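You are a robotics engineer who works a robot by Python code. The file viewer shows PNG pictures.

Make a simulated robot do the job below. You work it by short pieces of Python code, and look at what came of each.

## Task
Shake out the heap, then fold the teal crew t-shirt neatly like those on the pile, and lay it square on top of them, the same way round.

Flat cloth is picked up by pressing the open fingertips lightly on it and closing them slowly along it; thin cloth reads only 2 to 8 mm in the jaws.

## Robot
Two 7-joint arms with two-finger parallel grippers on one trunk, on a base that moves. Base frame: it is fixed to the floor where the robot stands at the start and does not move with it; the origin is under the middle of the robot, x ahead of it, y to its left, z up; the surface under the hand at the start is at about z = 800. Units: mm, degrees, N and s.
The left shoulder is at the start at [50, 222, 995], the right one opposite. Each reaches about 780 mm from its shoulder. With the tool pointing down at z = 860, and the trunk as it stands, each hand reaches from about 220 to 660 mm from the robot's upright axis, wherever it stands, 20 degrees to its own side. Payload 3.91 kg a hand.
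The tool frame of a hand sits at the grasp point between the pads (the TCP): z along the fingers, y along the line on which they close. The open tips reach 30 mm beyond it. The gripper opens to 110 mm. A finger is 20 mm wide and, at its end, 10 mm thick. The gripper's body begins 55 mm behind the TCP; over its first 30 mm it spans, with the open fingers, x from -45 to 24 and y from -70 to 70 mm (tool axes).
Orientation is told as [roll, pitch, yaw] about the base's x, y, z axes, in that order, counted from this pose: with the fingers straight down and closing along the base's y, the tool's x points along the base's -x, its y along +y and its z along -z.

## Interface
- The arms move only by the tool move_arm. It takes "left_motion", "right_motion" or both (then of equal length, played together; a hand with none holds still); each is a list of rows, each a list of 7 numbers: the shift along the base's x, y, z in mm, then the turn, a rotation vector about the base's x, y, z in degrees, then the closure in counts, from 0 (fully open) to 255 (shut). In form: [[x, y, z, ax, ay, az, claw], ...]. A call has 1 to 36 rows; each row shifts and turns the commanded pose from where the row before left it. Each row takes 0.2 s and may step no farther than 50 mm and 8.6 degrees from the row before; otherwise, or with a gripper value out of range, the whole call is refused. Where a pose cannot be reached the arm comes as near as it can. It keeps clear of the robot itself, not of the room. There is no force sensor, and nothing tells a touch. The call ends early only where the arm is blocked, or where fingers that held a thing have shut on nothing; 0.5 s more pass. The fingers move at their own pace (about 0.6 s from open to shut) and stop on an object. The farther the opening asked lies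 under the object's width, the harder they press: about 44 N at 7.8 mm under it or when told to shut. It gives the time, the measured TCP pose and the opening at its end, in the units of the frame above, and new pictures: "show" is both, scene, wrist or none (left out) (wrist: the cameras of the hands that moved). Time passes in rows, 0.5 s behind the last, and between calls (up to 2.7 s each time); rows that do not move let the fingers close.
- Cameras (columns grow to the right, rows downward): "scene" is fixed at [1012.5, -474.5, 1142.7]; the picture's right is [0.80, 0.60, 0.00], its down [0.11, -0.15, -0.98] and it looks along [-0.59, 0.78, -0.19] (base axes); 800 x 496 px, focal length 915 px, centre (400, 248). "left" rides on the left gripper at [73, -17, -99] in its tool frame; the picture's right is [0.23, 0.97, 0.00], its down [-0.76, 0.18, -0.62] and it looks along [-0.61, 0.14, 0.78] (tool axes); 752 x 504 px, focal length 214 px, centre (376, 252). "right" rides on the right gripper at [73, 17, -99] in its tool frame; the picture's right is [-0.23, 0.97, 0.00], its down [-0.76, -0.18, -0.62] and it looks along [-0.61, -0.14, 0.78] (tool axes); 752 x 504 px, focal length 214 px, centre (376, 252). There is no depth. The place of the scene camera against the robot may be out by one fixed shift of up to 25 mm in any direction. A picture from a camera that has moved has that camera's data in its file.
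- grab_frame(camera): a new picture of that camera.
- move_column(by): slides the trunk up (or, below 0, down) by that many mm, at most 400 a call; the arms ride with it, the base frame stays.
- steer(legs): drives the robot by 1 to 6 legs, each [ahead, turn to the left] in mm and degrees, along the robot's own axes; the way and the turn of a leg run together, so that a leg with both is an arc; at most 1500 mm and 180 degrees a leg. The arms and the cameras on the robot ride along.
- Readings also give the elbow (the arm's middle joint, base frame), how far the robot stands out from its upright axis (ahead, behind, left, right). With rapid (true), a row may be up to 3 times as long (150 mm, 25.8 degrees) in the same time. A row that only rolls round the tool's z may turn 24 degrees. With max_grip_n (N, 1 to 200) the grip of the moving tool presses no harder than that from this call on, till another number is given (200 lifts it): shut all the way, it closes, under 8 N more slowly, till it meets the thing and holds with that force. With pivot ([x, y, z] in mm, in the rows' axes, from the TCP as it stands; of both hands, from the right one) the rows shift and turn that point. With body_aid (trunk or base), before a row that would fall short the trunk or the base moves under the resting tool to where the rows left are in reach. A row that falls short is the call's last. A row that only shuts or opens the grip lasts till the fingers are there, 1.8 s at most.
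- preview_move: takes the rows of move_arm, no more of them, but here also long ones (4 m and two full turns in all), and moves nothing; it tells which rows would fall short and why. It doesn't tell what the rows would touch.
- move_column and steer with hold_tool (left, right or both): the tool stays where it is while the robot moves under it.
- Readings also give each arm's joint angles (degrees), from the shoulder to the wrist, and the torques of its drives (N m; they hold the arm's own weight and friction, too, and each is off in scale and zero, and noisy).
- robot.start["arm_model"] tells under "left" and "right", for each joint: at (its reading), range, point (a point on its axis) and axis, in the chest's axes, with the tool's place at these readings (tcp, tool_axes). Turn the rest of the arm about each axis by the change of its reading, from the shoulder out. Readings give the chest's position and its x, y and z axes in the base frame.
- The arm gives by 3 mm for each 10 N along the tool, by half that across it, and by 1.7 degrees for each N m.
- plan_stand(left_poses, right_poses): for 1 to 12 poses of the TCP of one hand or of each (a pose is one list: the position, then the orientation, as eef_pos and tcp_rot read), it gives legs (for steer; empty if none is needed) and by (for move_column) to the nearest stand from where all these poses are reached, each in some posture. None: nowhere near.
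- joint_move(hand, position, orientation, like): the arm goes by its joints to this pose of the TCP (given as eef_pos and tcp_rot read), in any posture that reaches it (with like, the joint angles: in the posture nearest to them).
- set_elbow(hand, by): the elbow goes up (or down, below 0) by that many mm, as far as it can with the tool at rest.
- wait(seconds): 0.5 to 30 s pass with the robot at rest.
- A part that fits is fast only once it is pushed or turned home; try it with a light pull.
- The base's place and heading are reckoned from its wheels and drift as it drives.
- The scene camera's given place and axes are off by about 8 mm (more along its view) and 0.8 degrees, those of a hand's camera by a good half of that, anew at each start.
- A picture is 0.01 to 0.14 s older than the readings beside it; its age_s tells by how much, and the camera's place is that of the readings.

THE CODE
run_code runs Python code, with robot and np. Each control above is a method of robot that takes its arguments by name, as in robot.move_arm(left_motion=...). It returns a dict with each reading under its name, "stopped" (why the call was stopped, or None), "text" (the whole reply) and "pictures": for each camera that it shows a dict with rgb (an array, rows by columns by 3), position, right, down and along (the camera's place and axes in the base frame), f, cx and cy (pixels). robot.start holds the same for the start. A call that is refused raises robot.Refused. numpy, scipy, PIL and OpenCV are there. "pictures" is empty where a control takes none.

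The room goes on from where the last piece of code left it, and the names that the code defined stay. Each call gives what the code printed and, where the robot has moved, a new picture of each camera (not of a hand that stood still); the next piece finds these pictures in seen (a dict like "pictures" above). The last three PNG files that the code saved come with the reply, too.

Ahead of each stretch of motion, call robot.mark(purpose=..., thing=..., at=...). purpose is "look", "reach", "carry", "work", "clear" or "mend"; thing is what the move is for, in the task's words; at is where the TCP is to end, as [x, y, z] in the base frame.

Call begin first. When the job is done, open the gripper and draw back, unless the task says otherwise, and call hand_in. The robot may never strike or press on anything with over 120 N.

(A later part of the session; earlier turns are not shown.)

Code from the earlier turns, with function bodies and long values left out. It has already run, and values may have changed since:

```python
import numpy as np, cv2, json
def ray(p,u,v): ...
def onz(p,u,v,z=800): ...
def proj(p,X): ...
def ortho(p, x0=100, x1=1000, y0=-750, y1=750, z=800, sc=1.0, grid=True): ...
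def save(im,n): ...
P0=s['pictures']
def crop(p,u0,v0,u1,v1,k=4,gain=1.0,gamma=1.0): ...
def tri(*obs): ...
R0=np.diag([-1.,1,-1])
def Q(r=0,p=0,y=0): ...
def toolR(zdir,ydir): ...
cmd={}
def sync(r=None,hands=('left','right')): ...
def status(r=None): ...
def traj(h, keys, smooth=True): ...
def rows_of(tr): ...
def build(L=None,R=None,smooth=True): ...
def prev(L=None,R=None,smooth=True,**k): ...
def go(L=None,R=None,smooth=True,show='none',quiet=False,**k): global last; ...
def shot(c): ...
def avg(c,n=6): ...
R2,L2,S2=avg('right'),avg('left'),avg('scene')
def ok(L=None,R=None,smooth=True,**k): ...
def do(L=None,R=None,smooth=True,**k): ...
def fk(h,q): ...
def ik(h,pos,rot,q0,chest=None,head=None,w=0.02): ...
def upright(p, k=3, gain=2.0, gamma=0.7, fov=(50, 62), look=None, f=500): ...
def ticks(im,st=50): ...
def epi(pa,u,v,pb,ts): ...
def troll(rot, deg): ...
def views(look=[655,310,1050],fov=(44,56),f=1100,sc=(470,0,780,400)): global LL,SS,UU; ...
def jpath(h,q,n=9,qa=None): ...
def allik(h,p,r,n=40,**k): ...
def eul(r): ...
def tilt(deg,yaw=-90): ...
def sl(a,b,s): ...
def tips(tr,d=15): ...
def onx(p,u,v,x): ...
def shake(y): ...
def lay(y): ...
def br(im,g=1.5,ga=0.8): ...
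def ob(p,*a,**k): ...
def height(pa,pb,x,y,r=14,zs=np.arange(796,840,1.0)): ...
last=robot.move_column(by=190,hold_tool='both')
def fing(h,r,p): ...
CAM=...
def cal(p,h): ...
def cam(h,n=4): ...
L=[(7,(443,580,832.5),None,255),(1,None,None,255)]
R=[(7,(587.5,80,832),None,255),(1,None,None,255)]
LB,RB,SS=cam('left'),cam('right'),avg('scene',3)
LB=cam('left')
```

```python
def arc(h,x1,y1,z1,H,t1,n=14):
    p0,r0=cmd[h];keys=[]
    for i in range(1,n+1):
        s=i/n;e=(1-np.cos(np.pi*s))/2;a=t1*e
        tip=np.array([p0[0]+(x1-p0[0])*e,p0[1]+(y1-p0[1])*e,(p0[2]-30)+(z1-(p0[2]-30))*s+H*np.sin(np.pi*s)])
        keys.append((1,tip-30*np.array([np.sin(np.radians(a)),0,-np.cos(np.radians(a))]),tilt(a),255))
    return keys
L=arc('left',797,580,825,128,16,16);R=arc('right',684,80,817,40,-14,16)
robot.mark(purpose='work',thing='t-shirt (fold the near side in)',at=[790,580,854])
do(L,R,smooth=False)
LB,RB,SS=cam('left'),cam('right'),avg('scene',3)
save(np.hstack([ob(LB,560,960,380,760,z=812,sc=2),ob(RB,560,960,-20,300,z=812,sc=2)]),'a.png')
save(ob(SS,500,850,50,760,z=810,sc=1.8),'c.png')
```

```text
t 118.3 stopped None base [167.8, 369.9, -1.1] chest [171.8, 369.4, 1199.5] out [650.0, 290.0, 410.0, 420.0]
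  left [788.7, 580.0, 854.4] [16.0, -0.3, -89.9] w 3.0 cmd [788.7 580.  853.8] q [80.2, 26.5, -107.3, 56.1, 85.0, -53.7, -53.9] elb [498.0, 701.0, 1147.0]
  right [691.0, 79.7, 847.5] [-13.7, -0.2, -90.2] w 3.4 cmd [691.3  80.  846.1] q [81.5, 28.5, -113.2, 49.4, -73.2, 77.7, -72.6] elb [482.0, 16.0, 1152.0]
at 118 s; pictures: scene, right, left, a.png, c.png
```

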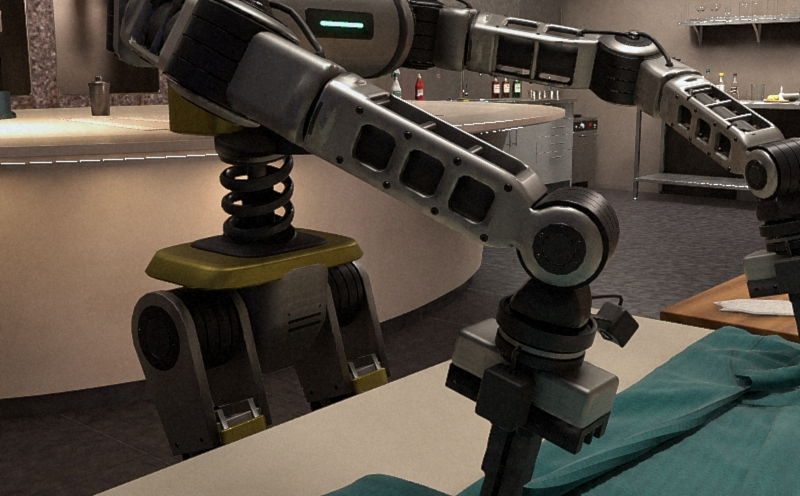

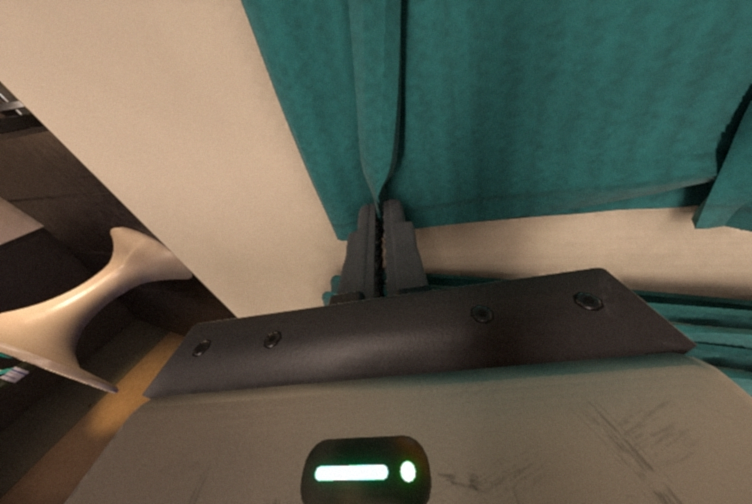

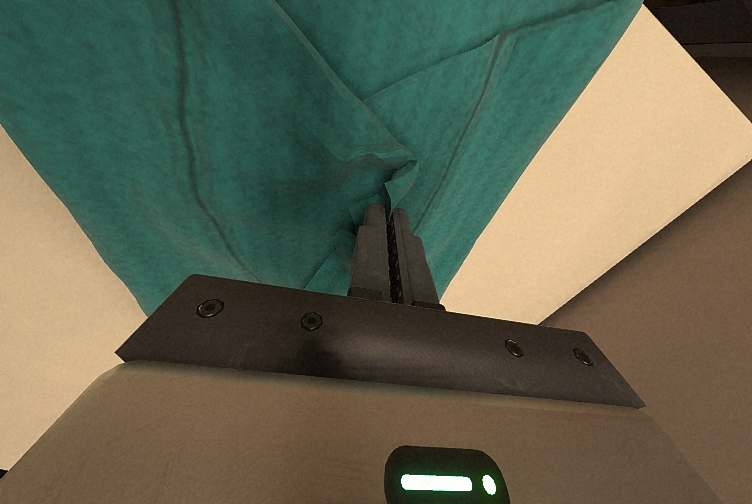

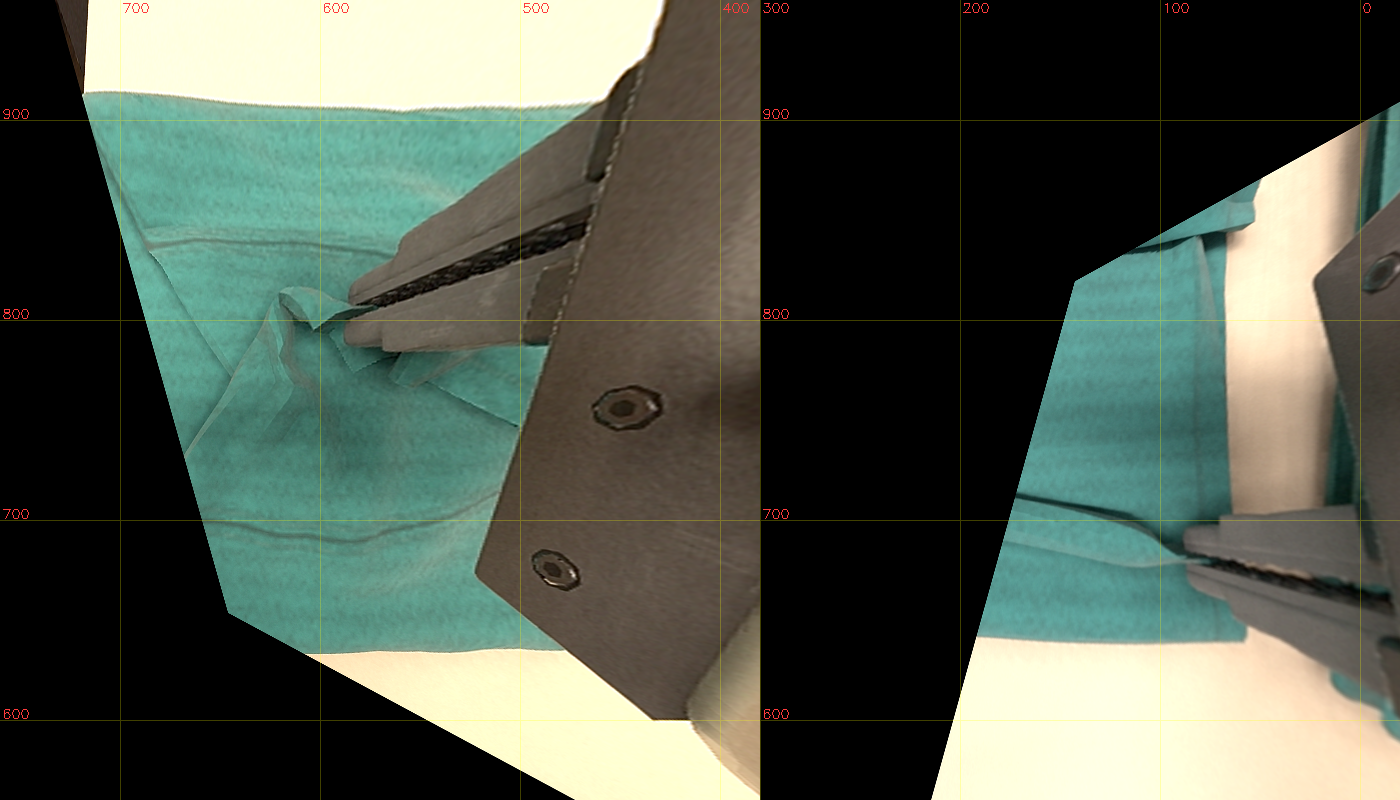

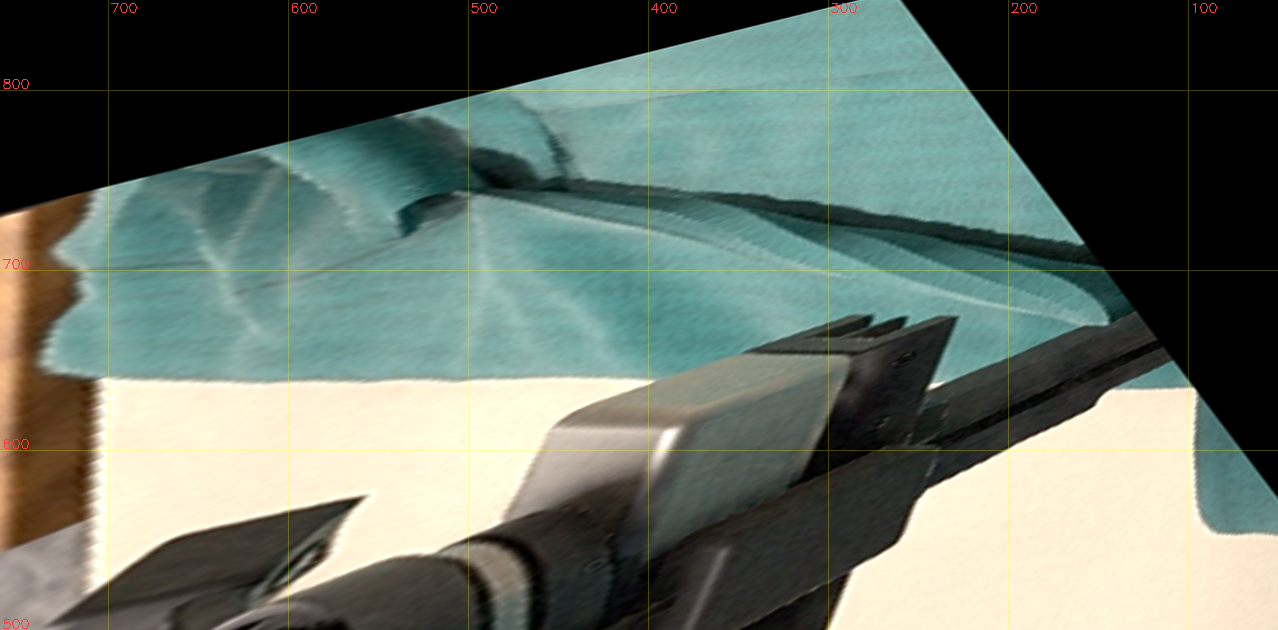

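```python
robot.mark(purpose='clear',thing='near side of the t-shirt',at=[830,580,900])
L=[(2,(803,580,854),tilt(16),185),(1,None,None,185),(3,(835,580,868),tilt(24),185),(2,(835,580,910),tilt(26),185)]
R=[(2,(703,80,846),tilt(-12),185),(1,None,None,185),(3,(730,80,862),tilt(-4),185),(2,(730,82,905),tilt(2),185)]
do(L,R)
robot.mark(purpose='reach',thing='shoulders of the t-shirt',at=[675,690,835])
L=[(11,(640,600,1090),Q(0,-14,-15),130)]
R=[(11,(640,190,1090),Q(0,-14,-15),130)]
do(L,R)
LA,RA,SS=cam('left'),cam('right'),avg('scene',3)
save(np.vstack([ob(LA,560,1000,-20,800,z=812,sc=1.7),ob(RA,560,1000,-20,800,z=812,sc=1.7)]),'a.png')
```

```text
t 120.4 stopped None base [167.8, 369.9, -1.1] chest [172.1, 369.5, 1200.6] out [700.0, 290.0, 400.0, 450.0]
  left [835.1, 580.2, 911.0] [26.2, -0.2, -90.0] w 30.0 cmd [835. 580. 910.] q [84.6, 25.9, -106.5, 54.7, 80.8, -49.8, -52.4] elb [503.0, 698.0, 1168.9]
  right [730.1, 82.2, 906.3] [2.3, -0.3, -90.2] w 30.4 cmd [730.  82. 905.] q [89.9, 35.2, -112.7, 63.4, -80.8, 67.8, -64.1] elb [469.0, -15.0, 1192.0]
t 123.1 stopped None base [167.8, 369.9, -1.1] chest [172.2, 369.4, 1199.4] out [500.0, 290.0, 530.0, 470.0]
  left [640.4, 600.1, 1091.6] [0.2, -14.2, -15.3] w 52.1 cmd [ 640.  600. 1090.] q [108.4, 56.8, -98.4, 107.9, 93.0, -82.4, 36.8] elb [402.0, 825.0, 1253.0]
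  right [640.0, 189.9, 1091.1] [0.1, -14.3, -15.1] w 54.3 cmd [ 640.  190. 1090.] q [114.9, 40.6, -107.1, 105.0, -85.9, 81.3, -103.5] elb [433.0, -37.0, 1294.0]
at 123 s; pictures: scene, right, left, a.png
```

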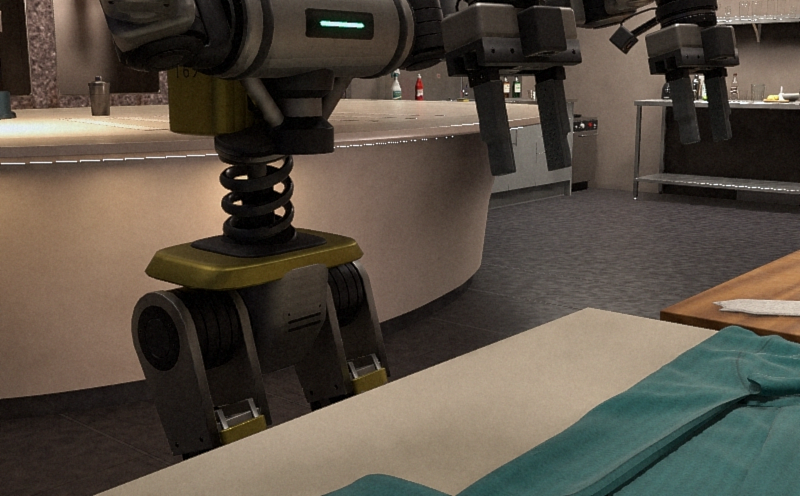

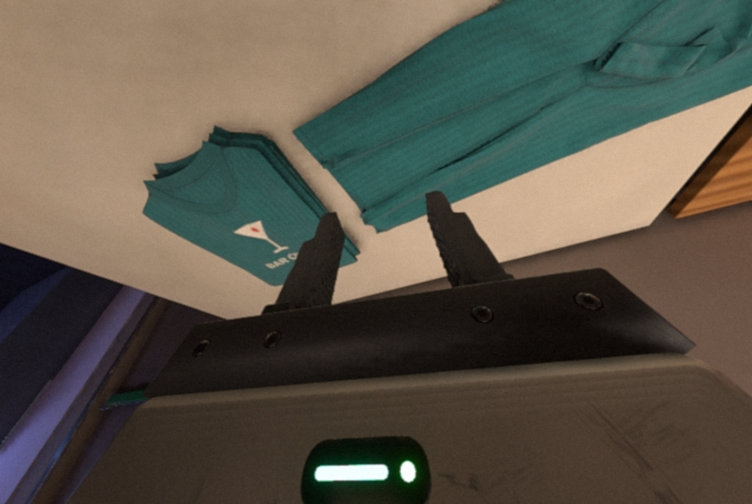

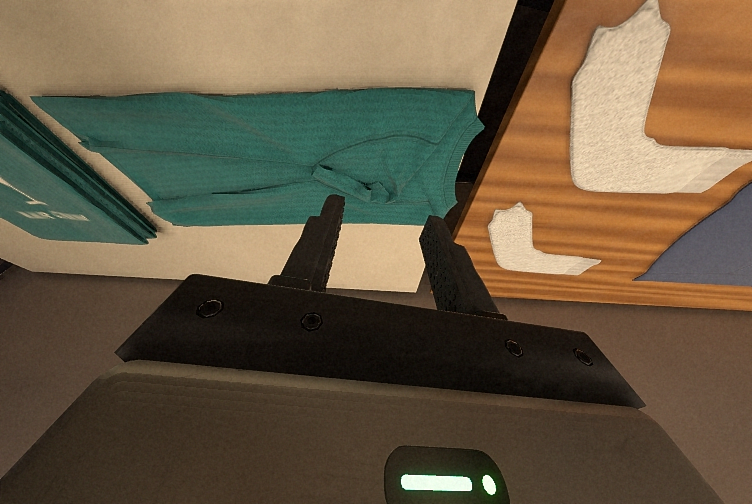

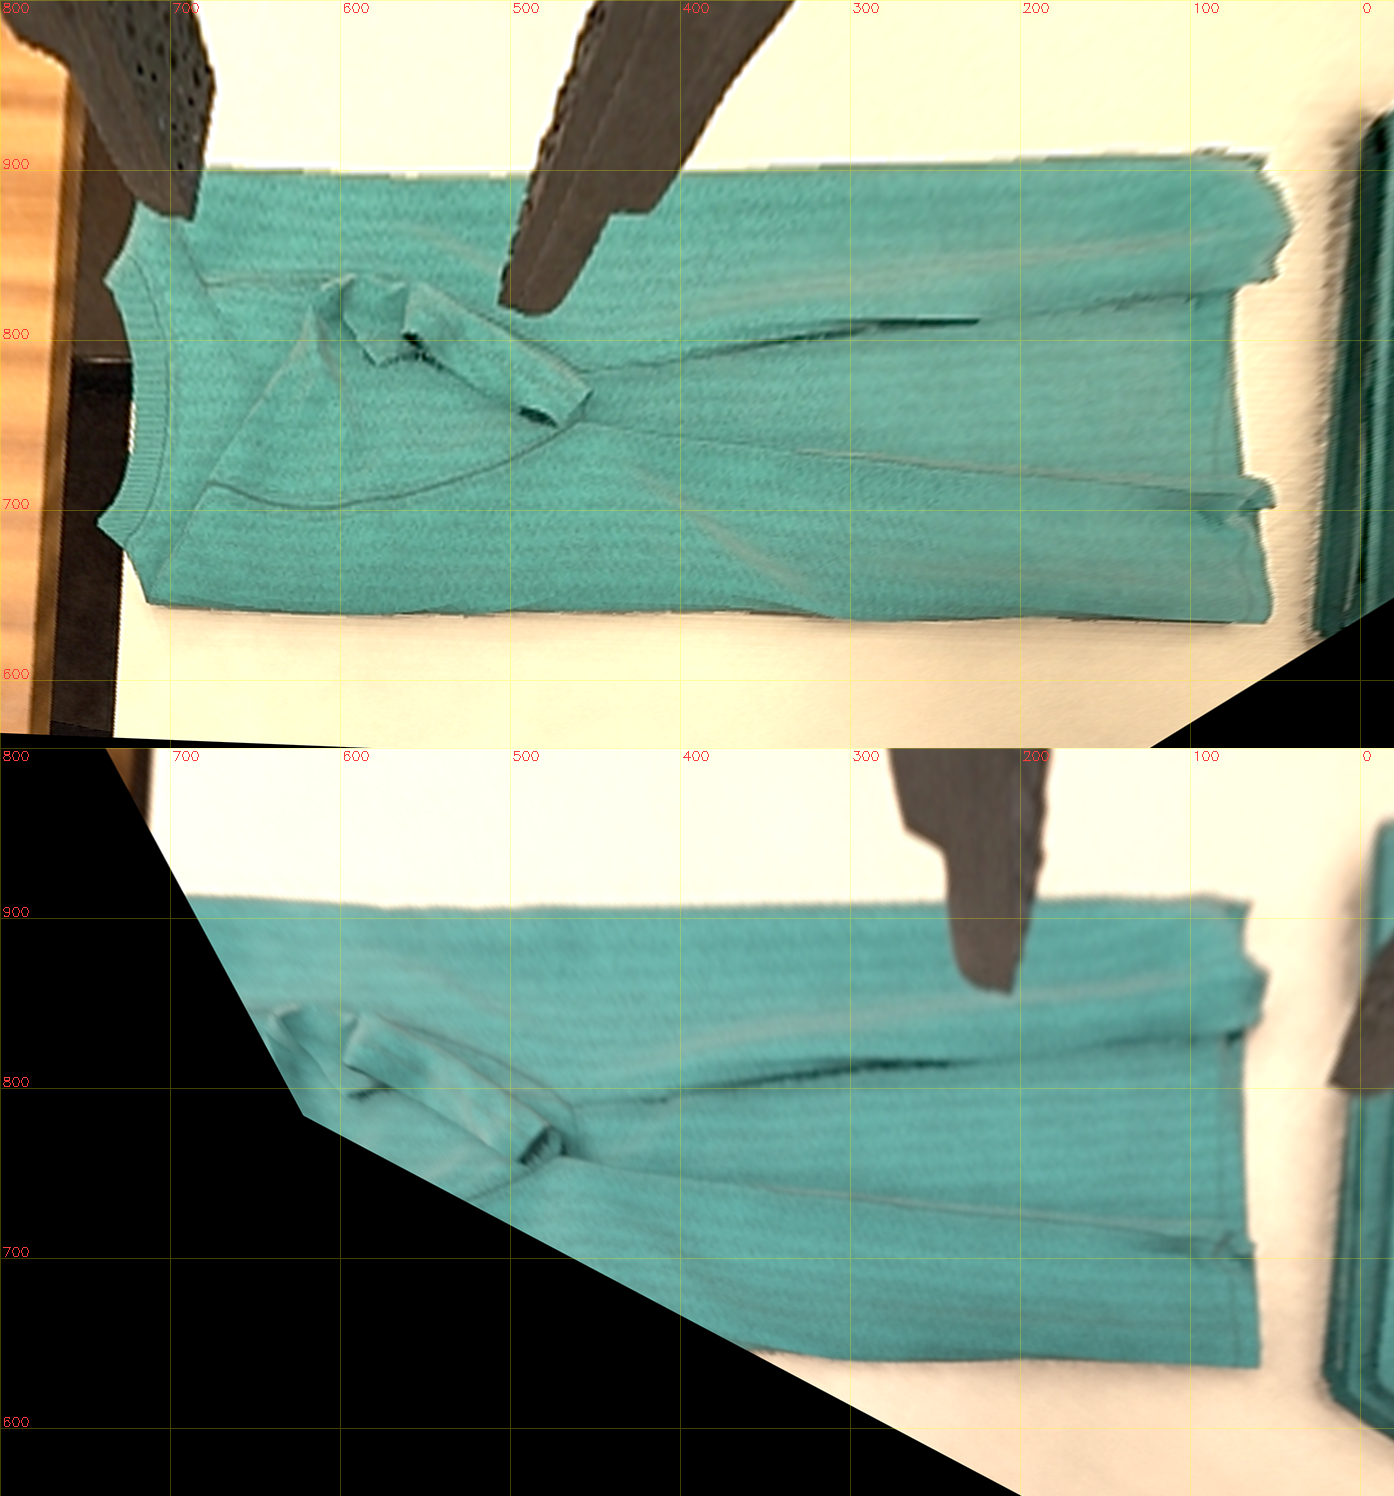

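```python
robot.mark(purpose='mend',thing='rolled cuff of the near sleeve',at=[735,545,856])
last=robot.move_column(by=-195);sync();status()
Rs=Q(0,-14,-32)
do(L=[(4,(728,550,890),Rs,140)])
LB=cam('left')
save(np.hstack([ob(LA,690,920,420,680,z=825,sc=3),ob(LB,690,920,420,680,z=825,sc=3)]),'a.png')
for xy in [(795,560),(755,478),(775,520),(815,530),(780,578),(705,640),(722,500),(838,640),(790,630),(760,560),(850,540)]: print(xy,height(LA,LB,*xy,zs=np.arange(800,850,1.0)))
```

```text
t 126.1 stopped None base [167.8, 369.9, -1.1] chest [172.0, 369.4, 1005.1] out [500.0, 290.0, 530.0, 470.0]
  left [640.3, 599.6, 897.0] [0.2, -14.2, -15.4] w 52.1 cmd [640.3 599.6 897. ] q [109.6, 56.6, -99.9, 107.8, 93.5, -81.6, 36.8] elb [402.0, 825.0, 1062.0]
  right [640.0, 189.8, 896.2] [0.2, -14.2, -15.2] w 54.3 cmd [640.  189.8 896.2] q [115.7, 40.4, -108.3, 105.0, -85.4, 80.4, -103.5] elb [432.0, -36.0, 1103.0]
t 127.4 stopped None base [167.8, 369.9, -1.1] chest [172.0, 369.4, 1005.1] out [590.0, 290.0, 460.0, 470.0]
  left [728.0, 549.8, 889.3] [0.1, -13.9, -32.0] w 49.0 cmd [728. 550. 890.] q [102.7, 39.0, -96.7, 81.9, 96.7, -79.2, 11.9] elb [468.0, 758.0, 1057.0]
  right [639.9, 189.9, 895.7] [0.2, -14.3, -15.2] w 54.3 cmd [640.  189.8 896.2] q [115.7, 40.4, -108.3, 105.0, -85.5, 80.4, -103.5] elb [432.0, -36.0, 1103.0]
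(795, 560) (np.float64(837.0), 0.33)
(755, 478) (np.float64(820.0), 0.11)
(775, 520) (np.float64(822.0), 0.66)
(815, 530) (np.float64(849.0), 0.23)
(780, 578) (np.float64(800.0), 0.34)
(705, 640) (np.float64(816.0), 0.86)
(722, 500) (np.float64(808.0), 0.55)
(838, 640) (np.float64(816.0), 0.62)
(790, 630) (np.float64(821.0), 0.29)
(760, 560) (np.float64(819.0), 0.42)
(850, 540) (np.float64(818.0), 0.43)
at 127 s; pictures: scene, right, left, a.png
```

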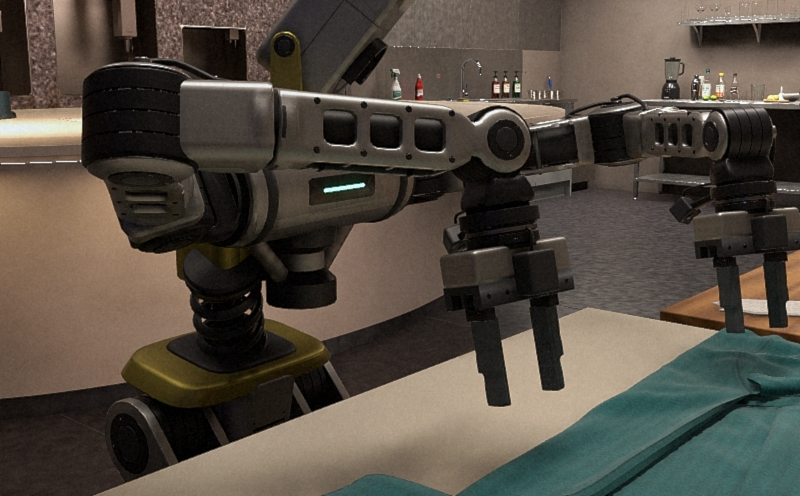

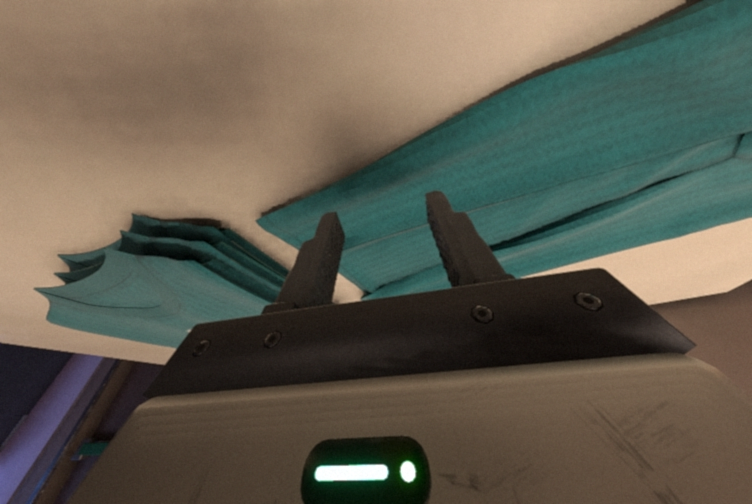

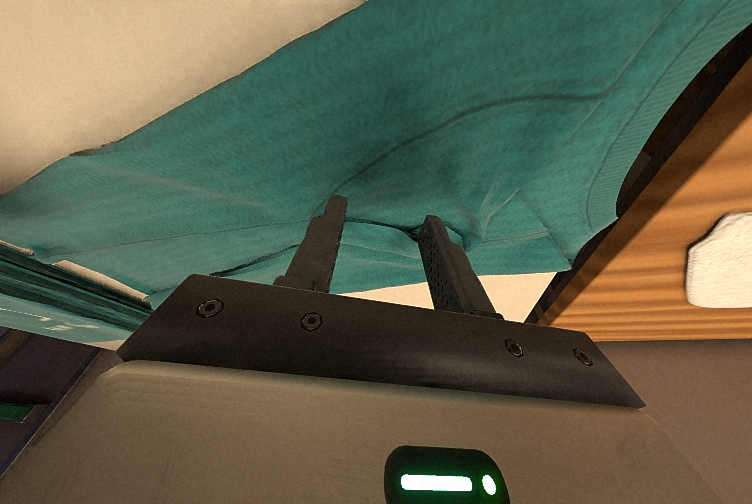

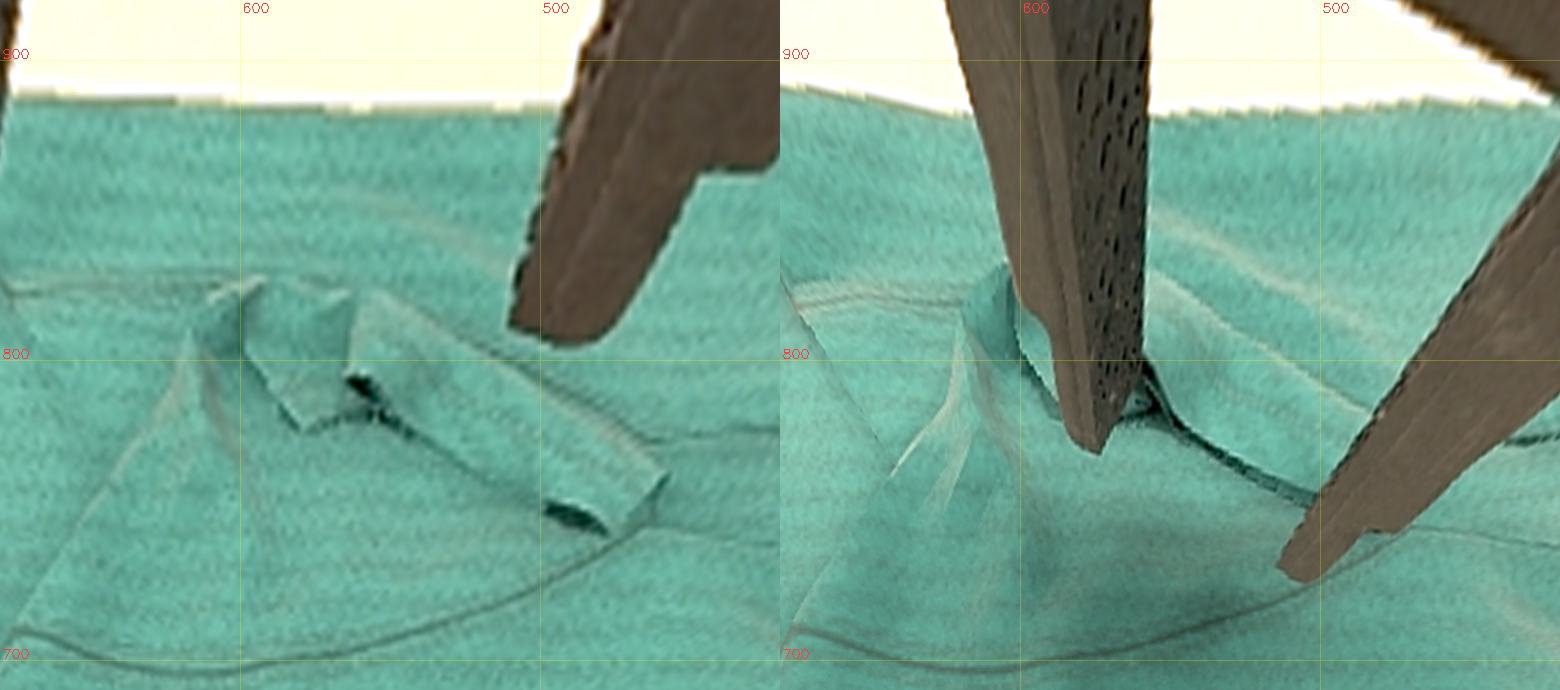

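```python
do(L=[(3,(740,548,853),Rs,140),(3,(775,526,852.5),Rs,140),(3,(810,504,859),Q(0,-17,-32),140),(2,(815,502,895),Q(0,-18,-32),140),(5,(720,570,1000),Q(0,-16,-20),130)])
LB=cam('left')
save(ob(LB,600,950,380,780,z=818,sc=3),'a.png')
```

```text
t 131.1 stopped None base [167.8, 369.9, -1.1] chest [172.2, 369.3, 1005.0] out [570.0, 290.0, 460.0, 470.0]
  left [719.2, 570.7, 999.5] [-0.2, -16.1, -19.6] w 52.1 cmd [ 720.  570. 1000.] q [114.8, 39.5, -94.8, 79.0, 101.0, -89.4, 21.6] elb [450.0, 760.0, 1105.0]
  right [640.0, 189.7, 895.3] [0.2, -14.2, -15.2] w 54.3 cmd [640.  189.8 896.2] q [115.6, 40.4, -108.3, 105.0, -85.4, 80.4, -103.5] elb [432.0, -36.0, 1103.0]
at 131 s; pictures: scene, left, a.png
```

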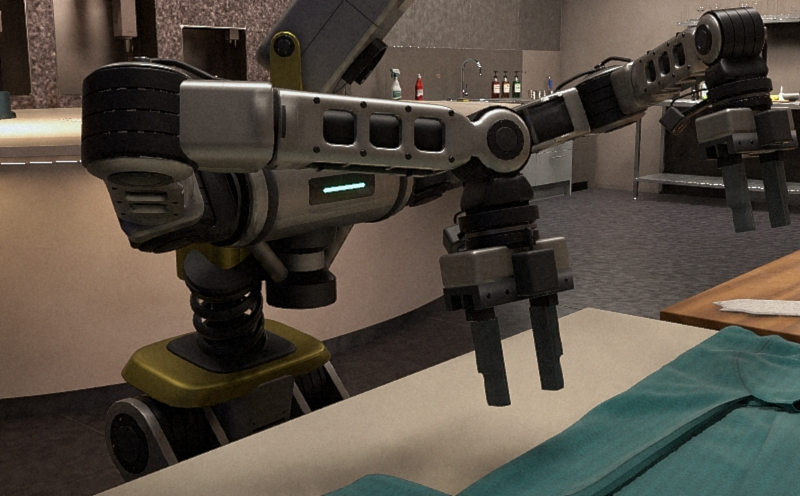

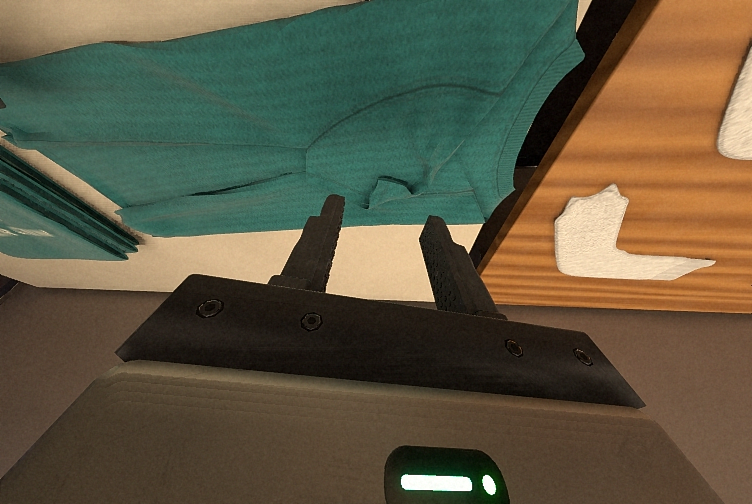

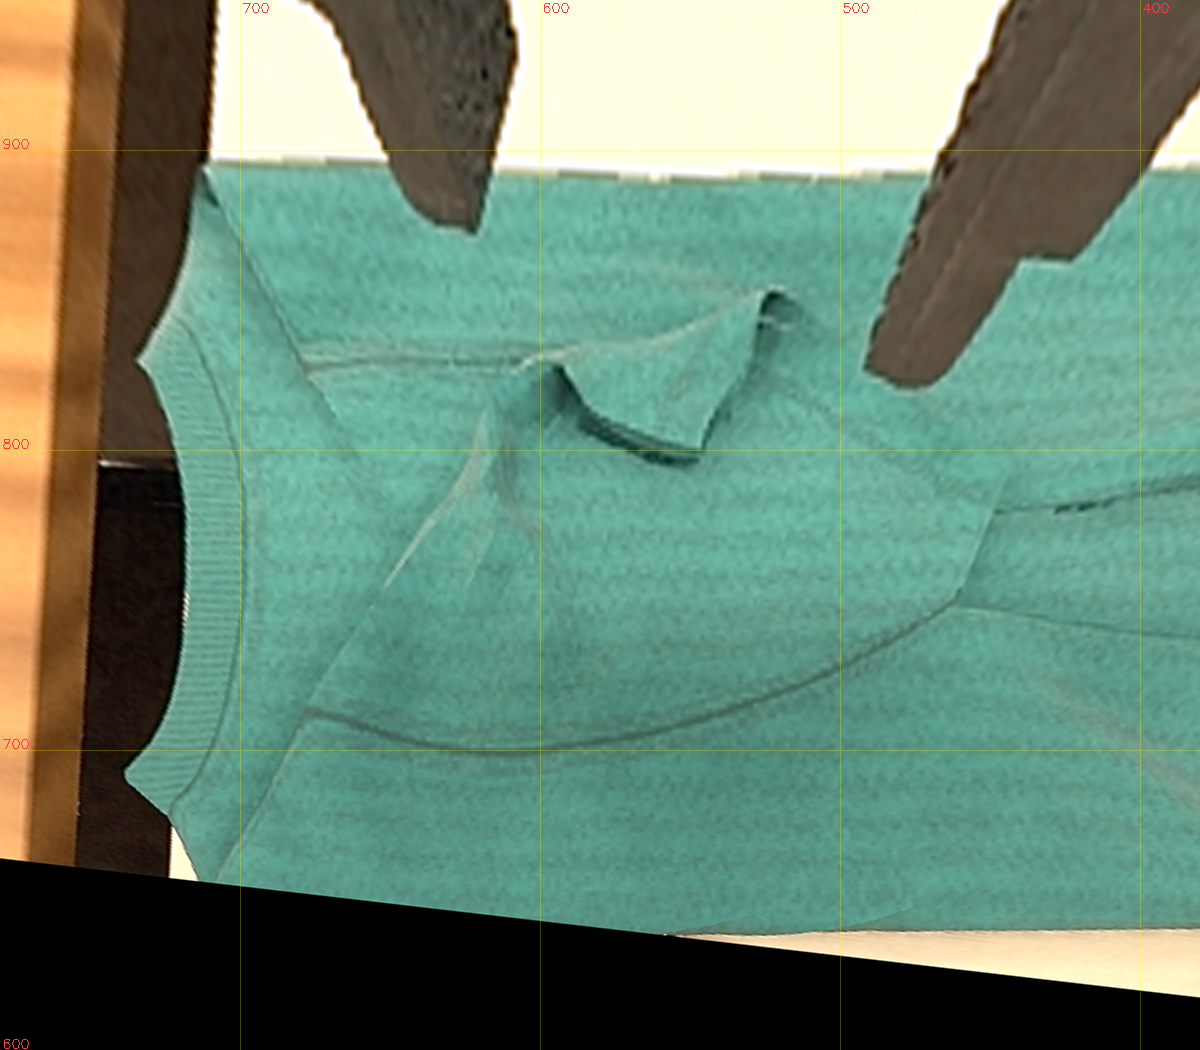

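```python
SS=avg('scene',4)
save(crop(SS,90,240,380,496,4,2.6,0.7),'a.png')
for z in (700,720,740,760,780): print(z,[onz(SS,*uv,z).round()[:2].tolist() for uv in [(205,405),(328,357),(165,408),(121,382)]])
```

```text
700 [[89.0, 306.0], [80.0, 568.0], [55.0, 266.0], [-81.0, 296.0]]
720 [[131.0, 271.0], [122.0, 521.0], [98.0, 233.0], [-32.0, 261.0]]
740 [[172.0, 236.0], [164.0, 473.0], [141.0, 199.0], [18.0, 226.0]]
760 [[214.0, 201.0], [206.0, 426.0], [185.0, 166.0], [67.0, 191.0]]
780 [[256.0, 165.0], [248.0, 379.0], [228.0, 132.0], [117.0, 156.0]]
at 131 s; pictures: a.png
```

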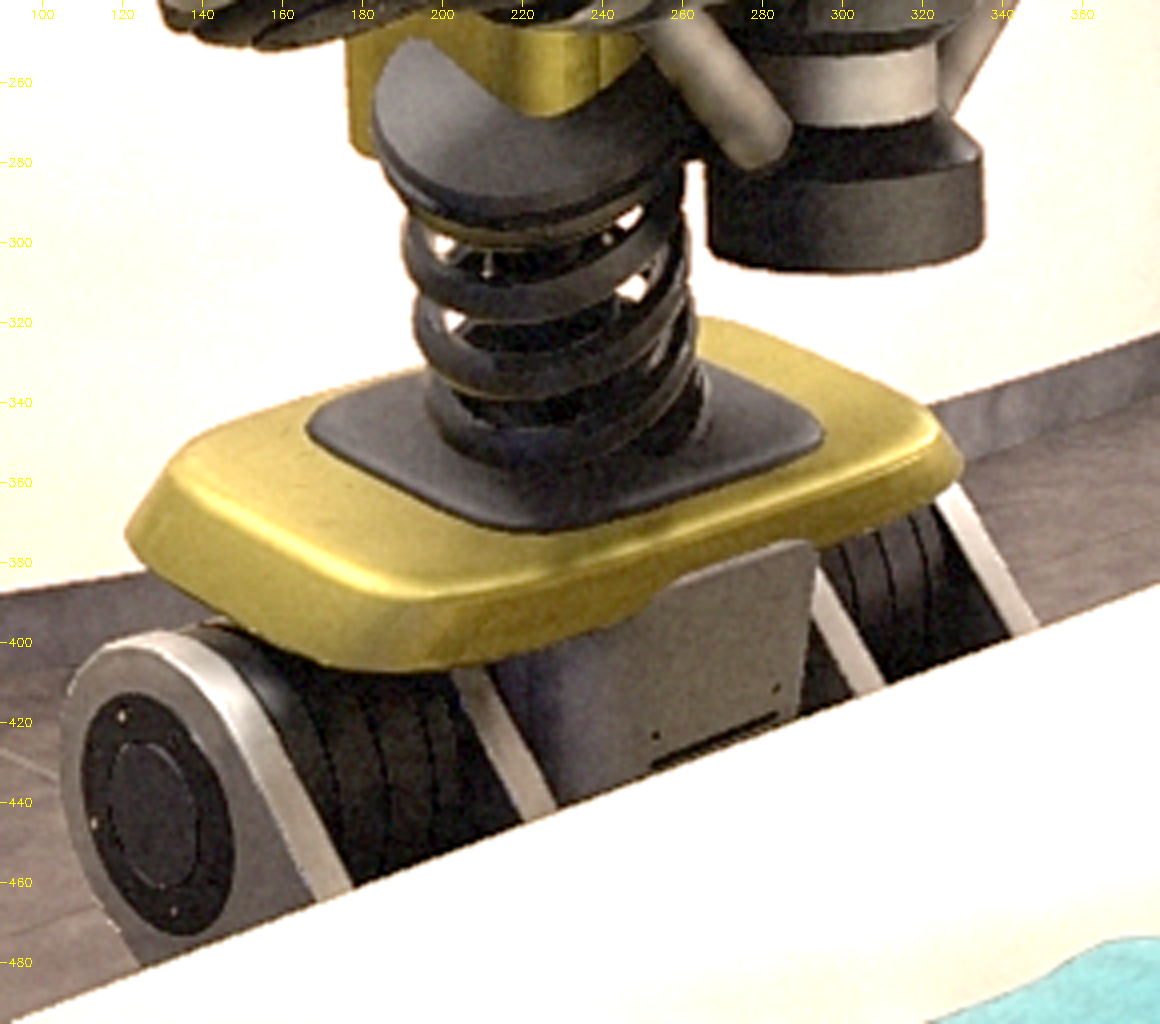

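```python
def chk(base,head,h,pos,rot,q0):
    ch=np.array([base[0]+4*np.cos(np.radians(head)),base[1]+4*np.sin(np.radians(head)),1005])
    q,e,el=ik(h,pos,rot,q0,chest=ch,head=head);print(head,h,pos,q,e,el);return q
ql=[105,35,-100,70,100,-80,20];qr=[105,35,-100,70,-85,80,-110]
B=(265,368)
for head in (52,):
    chk(B,head,'left',[665,690,835],Q(-4,-6,0),ql);chk(B,head,'right',[872,690,835],Q(-4,-8,0),qr)
for head in (52,-8):
    chk(B,head,'left',[665,400,1140],Q(0,-15,0),ql);chk(B,head,'right',[868,400,1140],Q(0,-25,0),qr)
for head in (0,-8,-14):
    chk(B,head,'left',[665,100,860],Q(-8,-8,0),ql);chk(B,head,'right',[870,100,860],Q(8,-14,0),qr)
print(toolR([0,0,-1],[0,1,0]).as_rotvec(),(Q(-4,0,0).as_matrix()@R0).round(2))
```

```text
52 left [665, 690, 835] [ 96. -10. -97.  51. 103. -81.   9.] 0.0 [ 358.  729. 1034.]
52 right [872, 690, 835] [  96.   20. -104.   37.  -86.   88. -112.] 0.0 [ 716.  445. 1031.]
52 left [665, 400, 1140] [149. -23. -90.  54. 141. -79.  31.] 54.6 [ 313.  571. 1234.]
52 right [868, 400, 1140] [ 156.   62. -118.   85.  -89.  115. -116.] 0.0 [ 718.  175. 1145.]
-8 left [665, 400, 1140] [ 141.   24.  -94.   87.  121. -104.   72.] 0.0 [ 540.  659. 1220.]
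-8 right [868, 400, 1140] [ 124.  -23.  -90.   15.  -82.   88. -149.] 43.1 [ 525.  243. 1153.]
0 left [665, 100, 860] [ 97. -23. -90.  61.  89. -76.  84.] 35.0 [ 583.  456. 1036.]
0 right [870, 100, 860] [  98.   41.  -97.   66.  -82.   75. -156.] 0.0 [ 556.  -33. 1036.]
-8 left [665, 100, 860] [101. -23. -96.  54.  98. -79.  84.] 0.0 [ 590.  411. 1054.]
-8 right [870, 100, 860] [  96.   25.  -95.   53.  -81.   76. -162.] 0.0 [ 547.   -5. 1033.]
-14 left [665, 100, 860] [ 104.  -14. -101.   63.  100.  -76.   90.] 0.0 [ 616.  413. 1070.]
-14 right [870, 100, 860] [  95.   12.  -94.   39.  -80.   77. -169.] 0.0 [ 540.   29. 1030.]
[0. 0. 0.] [[-1.    0.    0.  ]
 [ 0.    1.   -0.07]
 [ 0.   -0.07 -1.  ]]
at 131 s; pictures: none, as the robot has not moved
```

```python
robot.mark(purpose='reach',thing='shoulders of the t-shirt',at=[665,700,835])
do(L=[(7,(655,690,960),Q(0,-6,0),130)],R=[(7,(790,68,960),Q(0,-8,-50),130)])
last=robot.steer(legs=[[96,0],[0,50]],hold_tool='left');sync();status();print(last['text'][:200])
LA,RA=cam('left'),cam('right')
save(np.hstack([ob(LA,580,980,520,820,z=808,sc=2.6),ob(RA,580,980,520,820,z=808,sc=2.6)]),'a.png')
```

```text
t 132.9 stopped None base [167.8, 369.9, -1.1] chest [171.9, 369.2, 1005.7] out [680.0, 290.0, 530.0, 360.0]
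  left [654.7, 690.0, 958.9] [-0.2, -5.9, 0.5] w 52.1 cmd [655. 690. 960.] q [115.8, 57.6, -99.2, 89.4, 100.6, -97.7, 33.2] elb [391.0, 828.0, 1079.0]
  right [789.3, 68.0, 959.3] [0.2, -7.8, -49.6] w 54.3 cmd [790.  68. 960.] q [108.9, 19.2, -107.7, 30.6, -77.9, 95.4, -122.1] elb [490.0, 61.0, 1093.0]
t 140.6 stopped stopped in leg 2: the robot was blocked (the scanner: something stands in the base's way); the commanded pose is now the measured one base [270.1, 366.8, 15.0] chest [266.8, 368.0, 1006.0] out [680.0, 290.0, 490.0, 360.0]
  left [657.2, 687.7, 959.1] [0.0, -5.8, 0.2] w 52.1 cmd [657.2 687.7 959.1] q [115.0, 46.1, -96.8, 97.4, 105.1, -94.2, 36.4] elb [399.0, 842.0, 1097.0]
  right [943.7, 250.8, 959.1] [0.1, -8.0, -33.3] w 54.3 cmd [943.7 250.8 959.1] q [108.8, 19.3, -107.5, 31.0, -78.3, 95.3, -122.0] elb [658.0, 160.0, 1093.0]
t: 140.6
left_eef_pos: [657.2, 687.7, 959.1]
left_tcp_rot: [0.0, -5.8, 0.2]
left_grip_width: 52.1
left_joint angles: [115.0, 46.1, -96.8, 97.4, 105.1, -94.2, 36.4]
left_joint torques: [11.6, -1.96, 6.
at 141 s; pictures: scene, right, left, a.png
```

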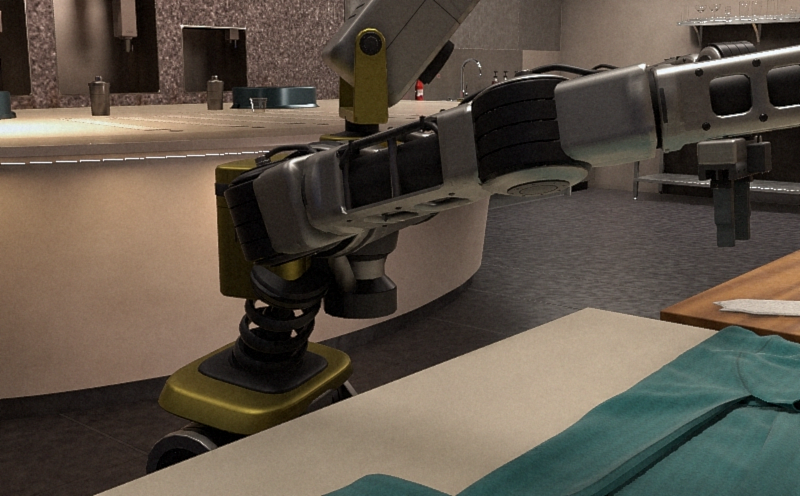

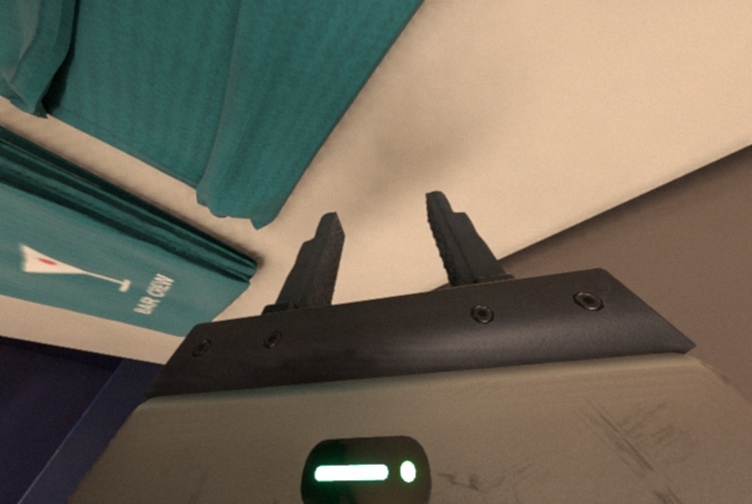

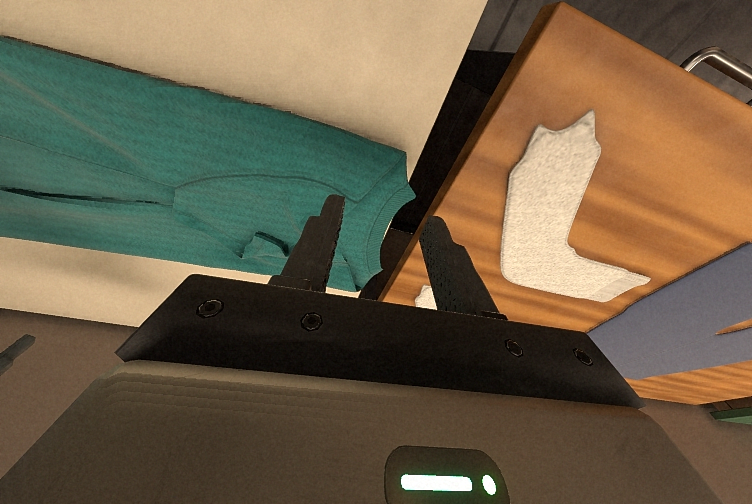

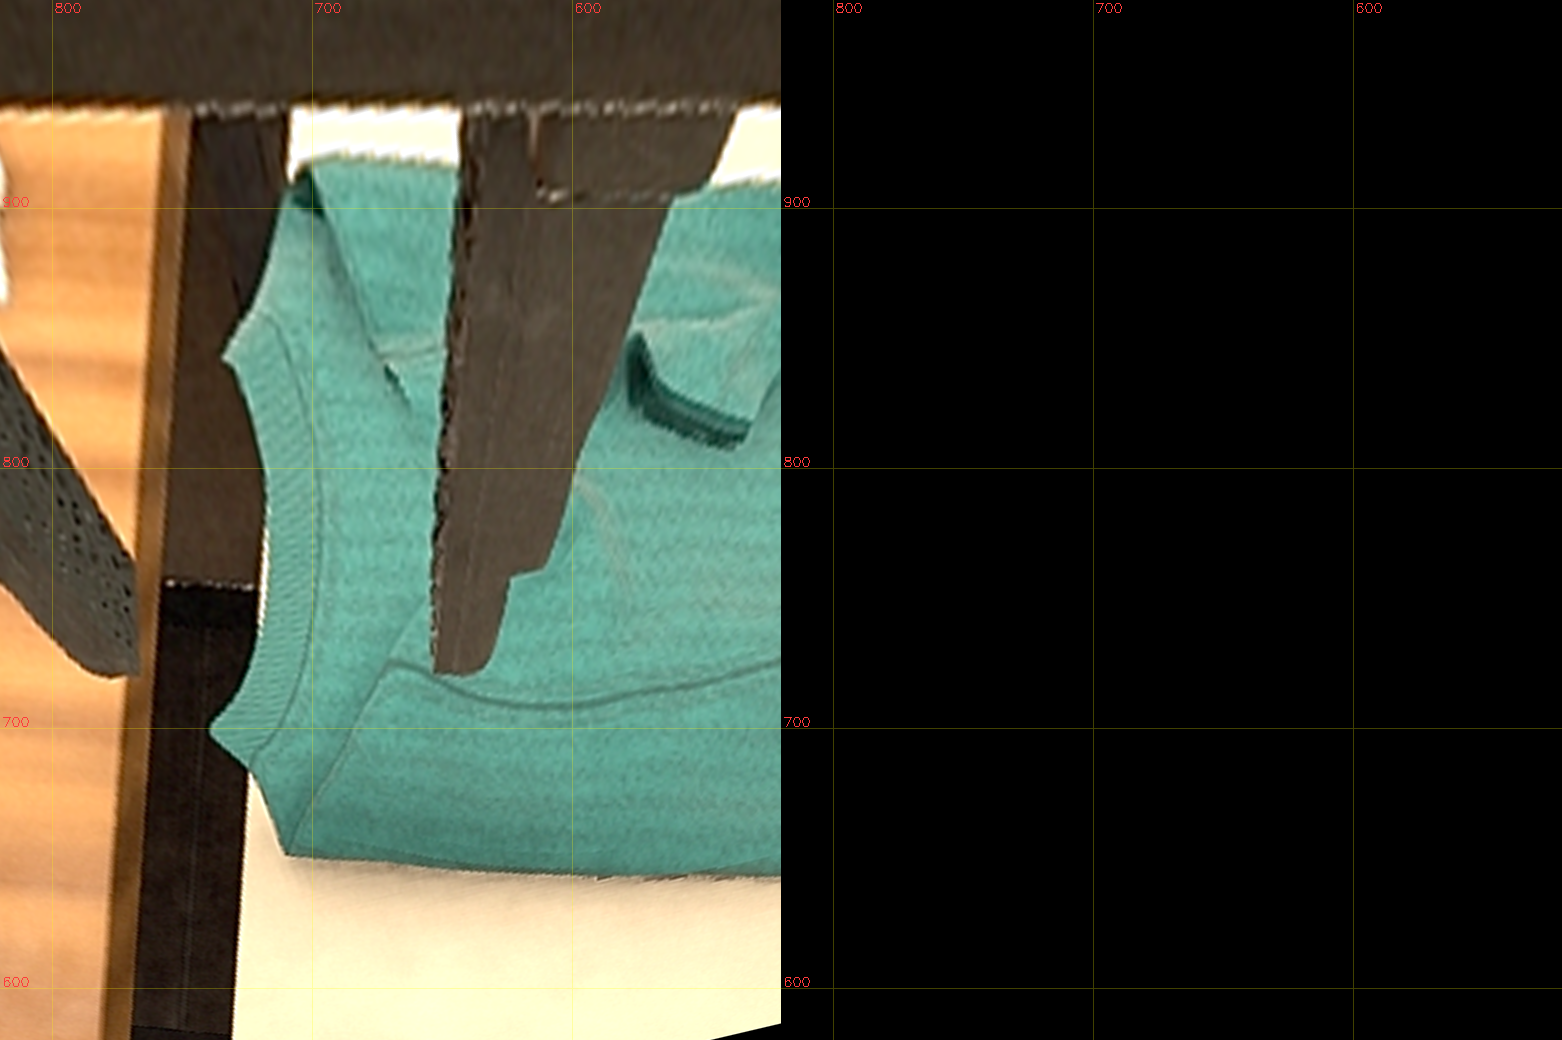

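```python
do(L=[(3,(652,688,905),Q(0,-14,0),130)])
last=robot.steer(legs=[[-50,0],[0,36]],hold_tool='left');sync();status()
LA,RA=cam('left'),cam('right')
save(np.hstack([ob(LA,580,980,520,820,z=808,sc=2.6),ob(RA,580,980,520,820,z=808,sc=2.6)]),'a.png')
```

```text
t 141.6 stopped None base [270.1, 366.8, 15.0] chest [266.7, 368.0, 1006.1] out [680.0, 290.0, 510.0, 360.0]
  left [651.7, 688.1, 904.5] [0.0, -14.0, 0.2] w 52.1 cmd [652. 688. 905.] q [109.6, 53.1, -98.3, 109.7, 94.3, -82.6, 41.6] elb [376.0, 862.0, 1069.0]
  right [943.7, 250.8, 959.2] [0.1, -8.0, -33.3] w 54.3 cmd [943.7 250.8 959.1] q [108.8, 19.3, -107.5, 31.0, -78.3, 95.3, -122.0] elb [658.0, 160.0, 1093.0]
t 148.7 stopped None base [215.6, 351.1, 49.8] chest [216.0, 354.3, 1006.2] out [680.0, 290.0, 290.0, 360.0]
  left [659.3, 678.6, 905.3] [-0.1, -13.8, -0.9] w 52.1 cmd [659.3 678.6 905.3] q [101.1, -13.6, -91.7, 42.1, 99.3, -81.4, 5.4] elb [327.0, 692.0, 1061.0]
  right [839.4, 644.3, 959.0] [0.1, -8.0, 1.6] w 54.3 cmd [839.4 644.3 959. ] q [108.6, 19.1, -107.1, 30.5, -78.6, 95.4, -122.4] elb [656.0, 407.0, 1092.0]
at 149 s; pictures: scene, right, left, a.png
```

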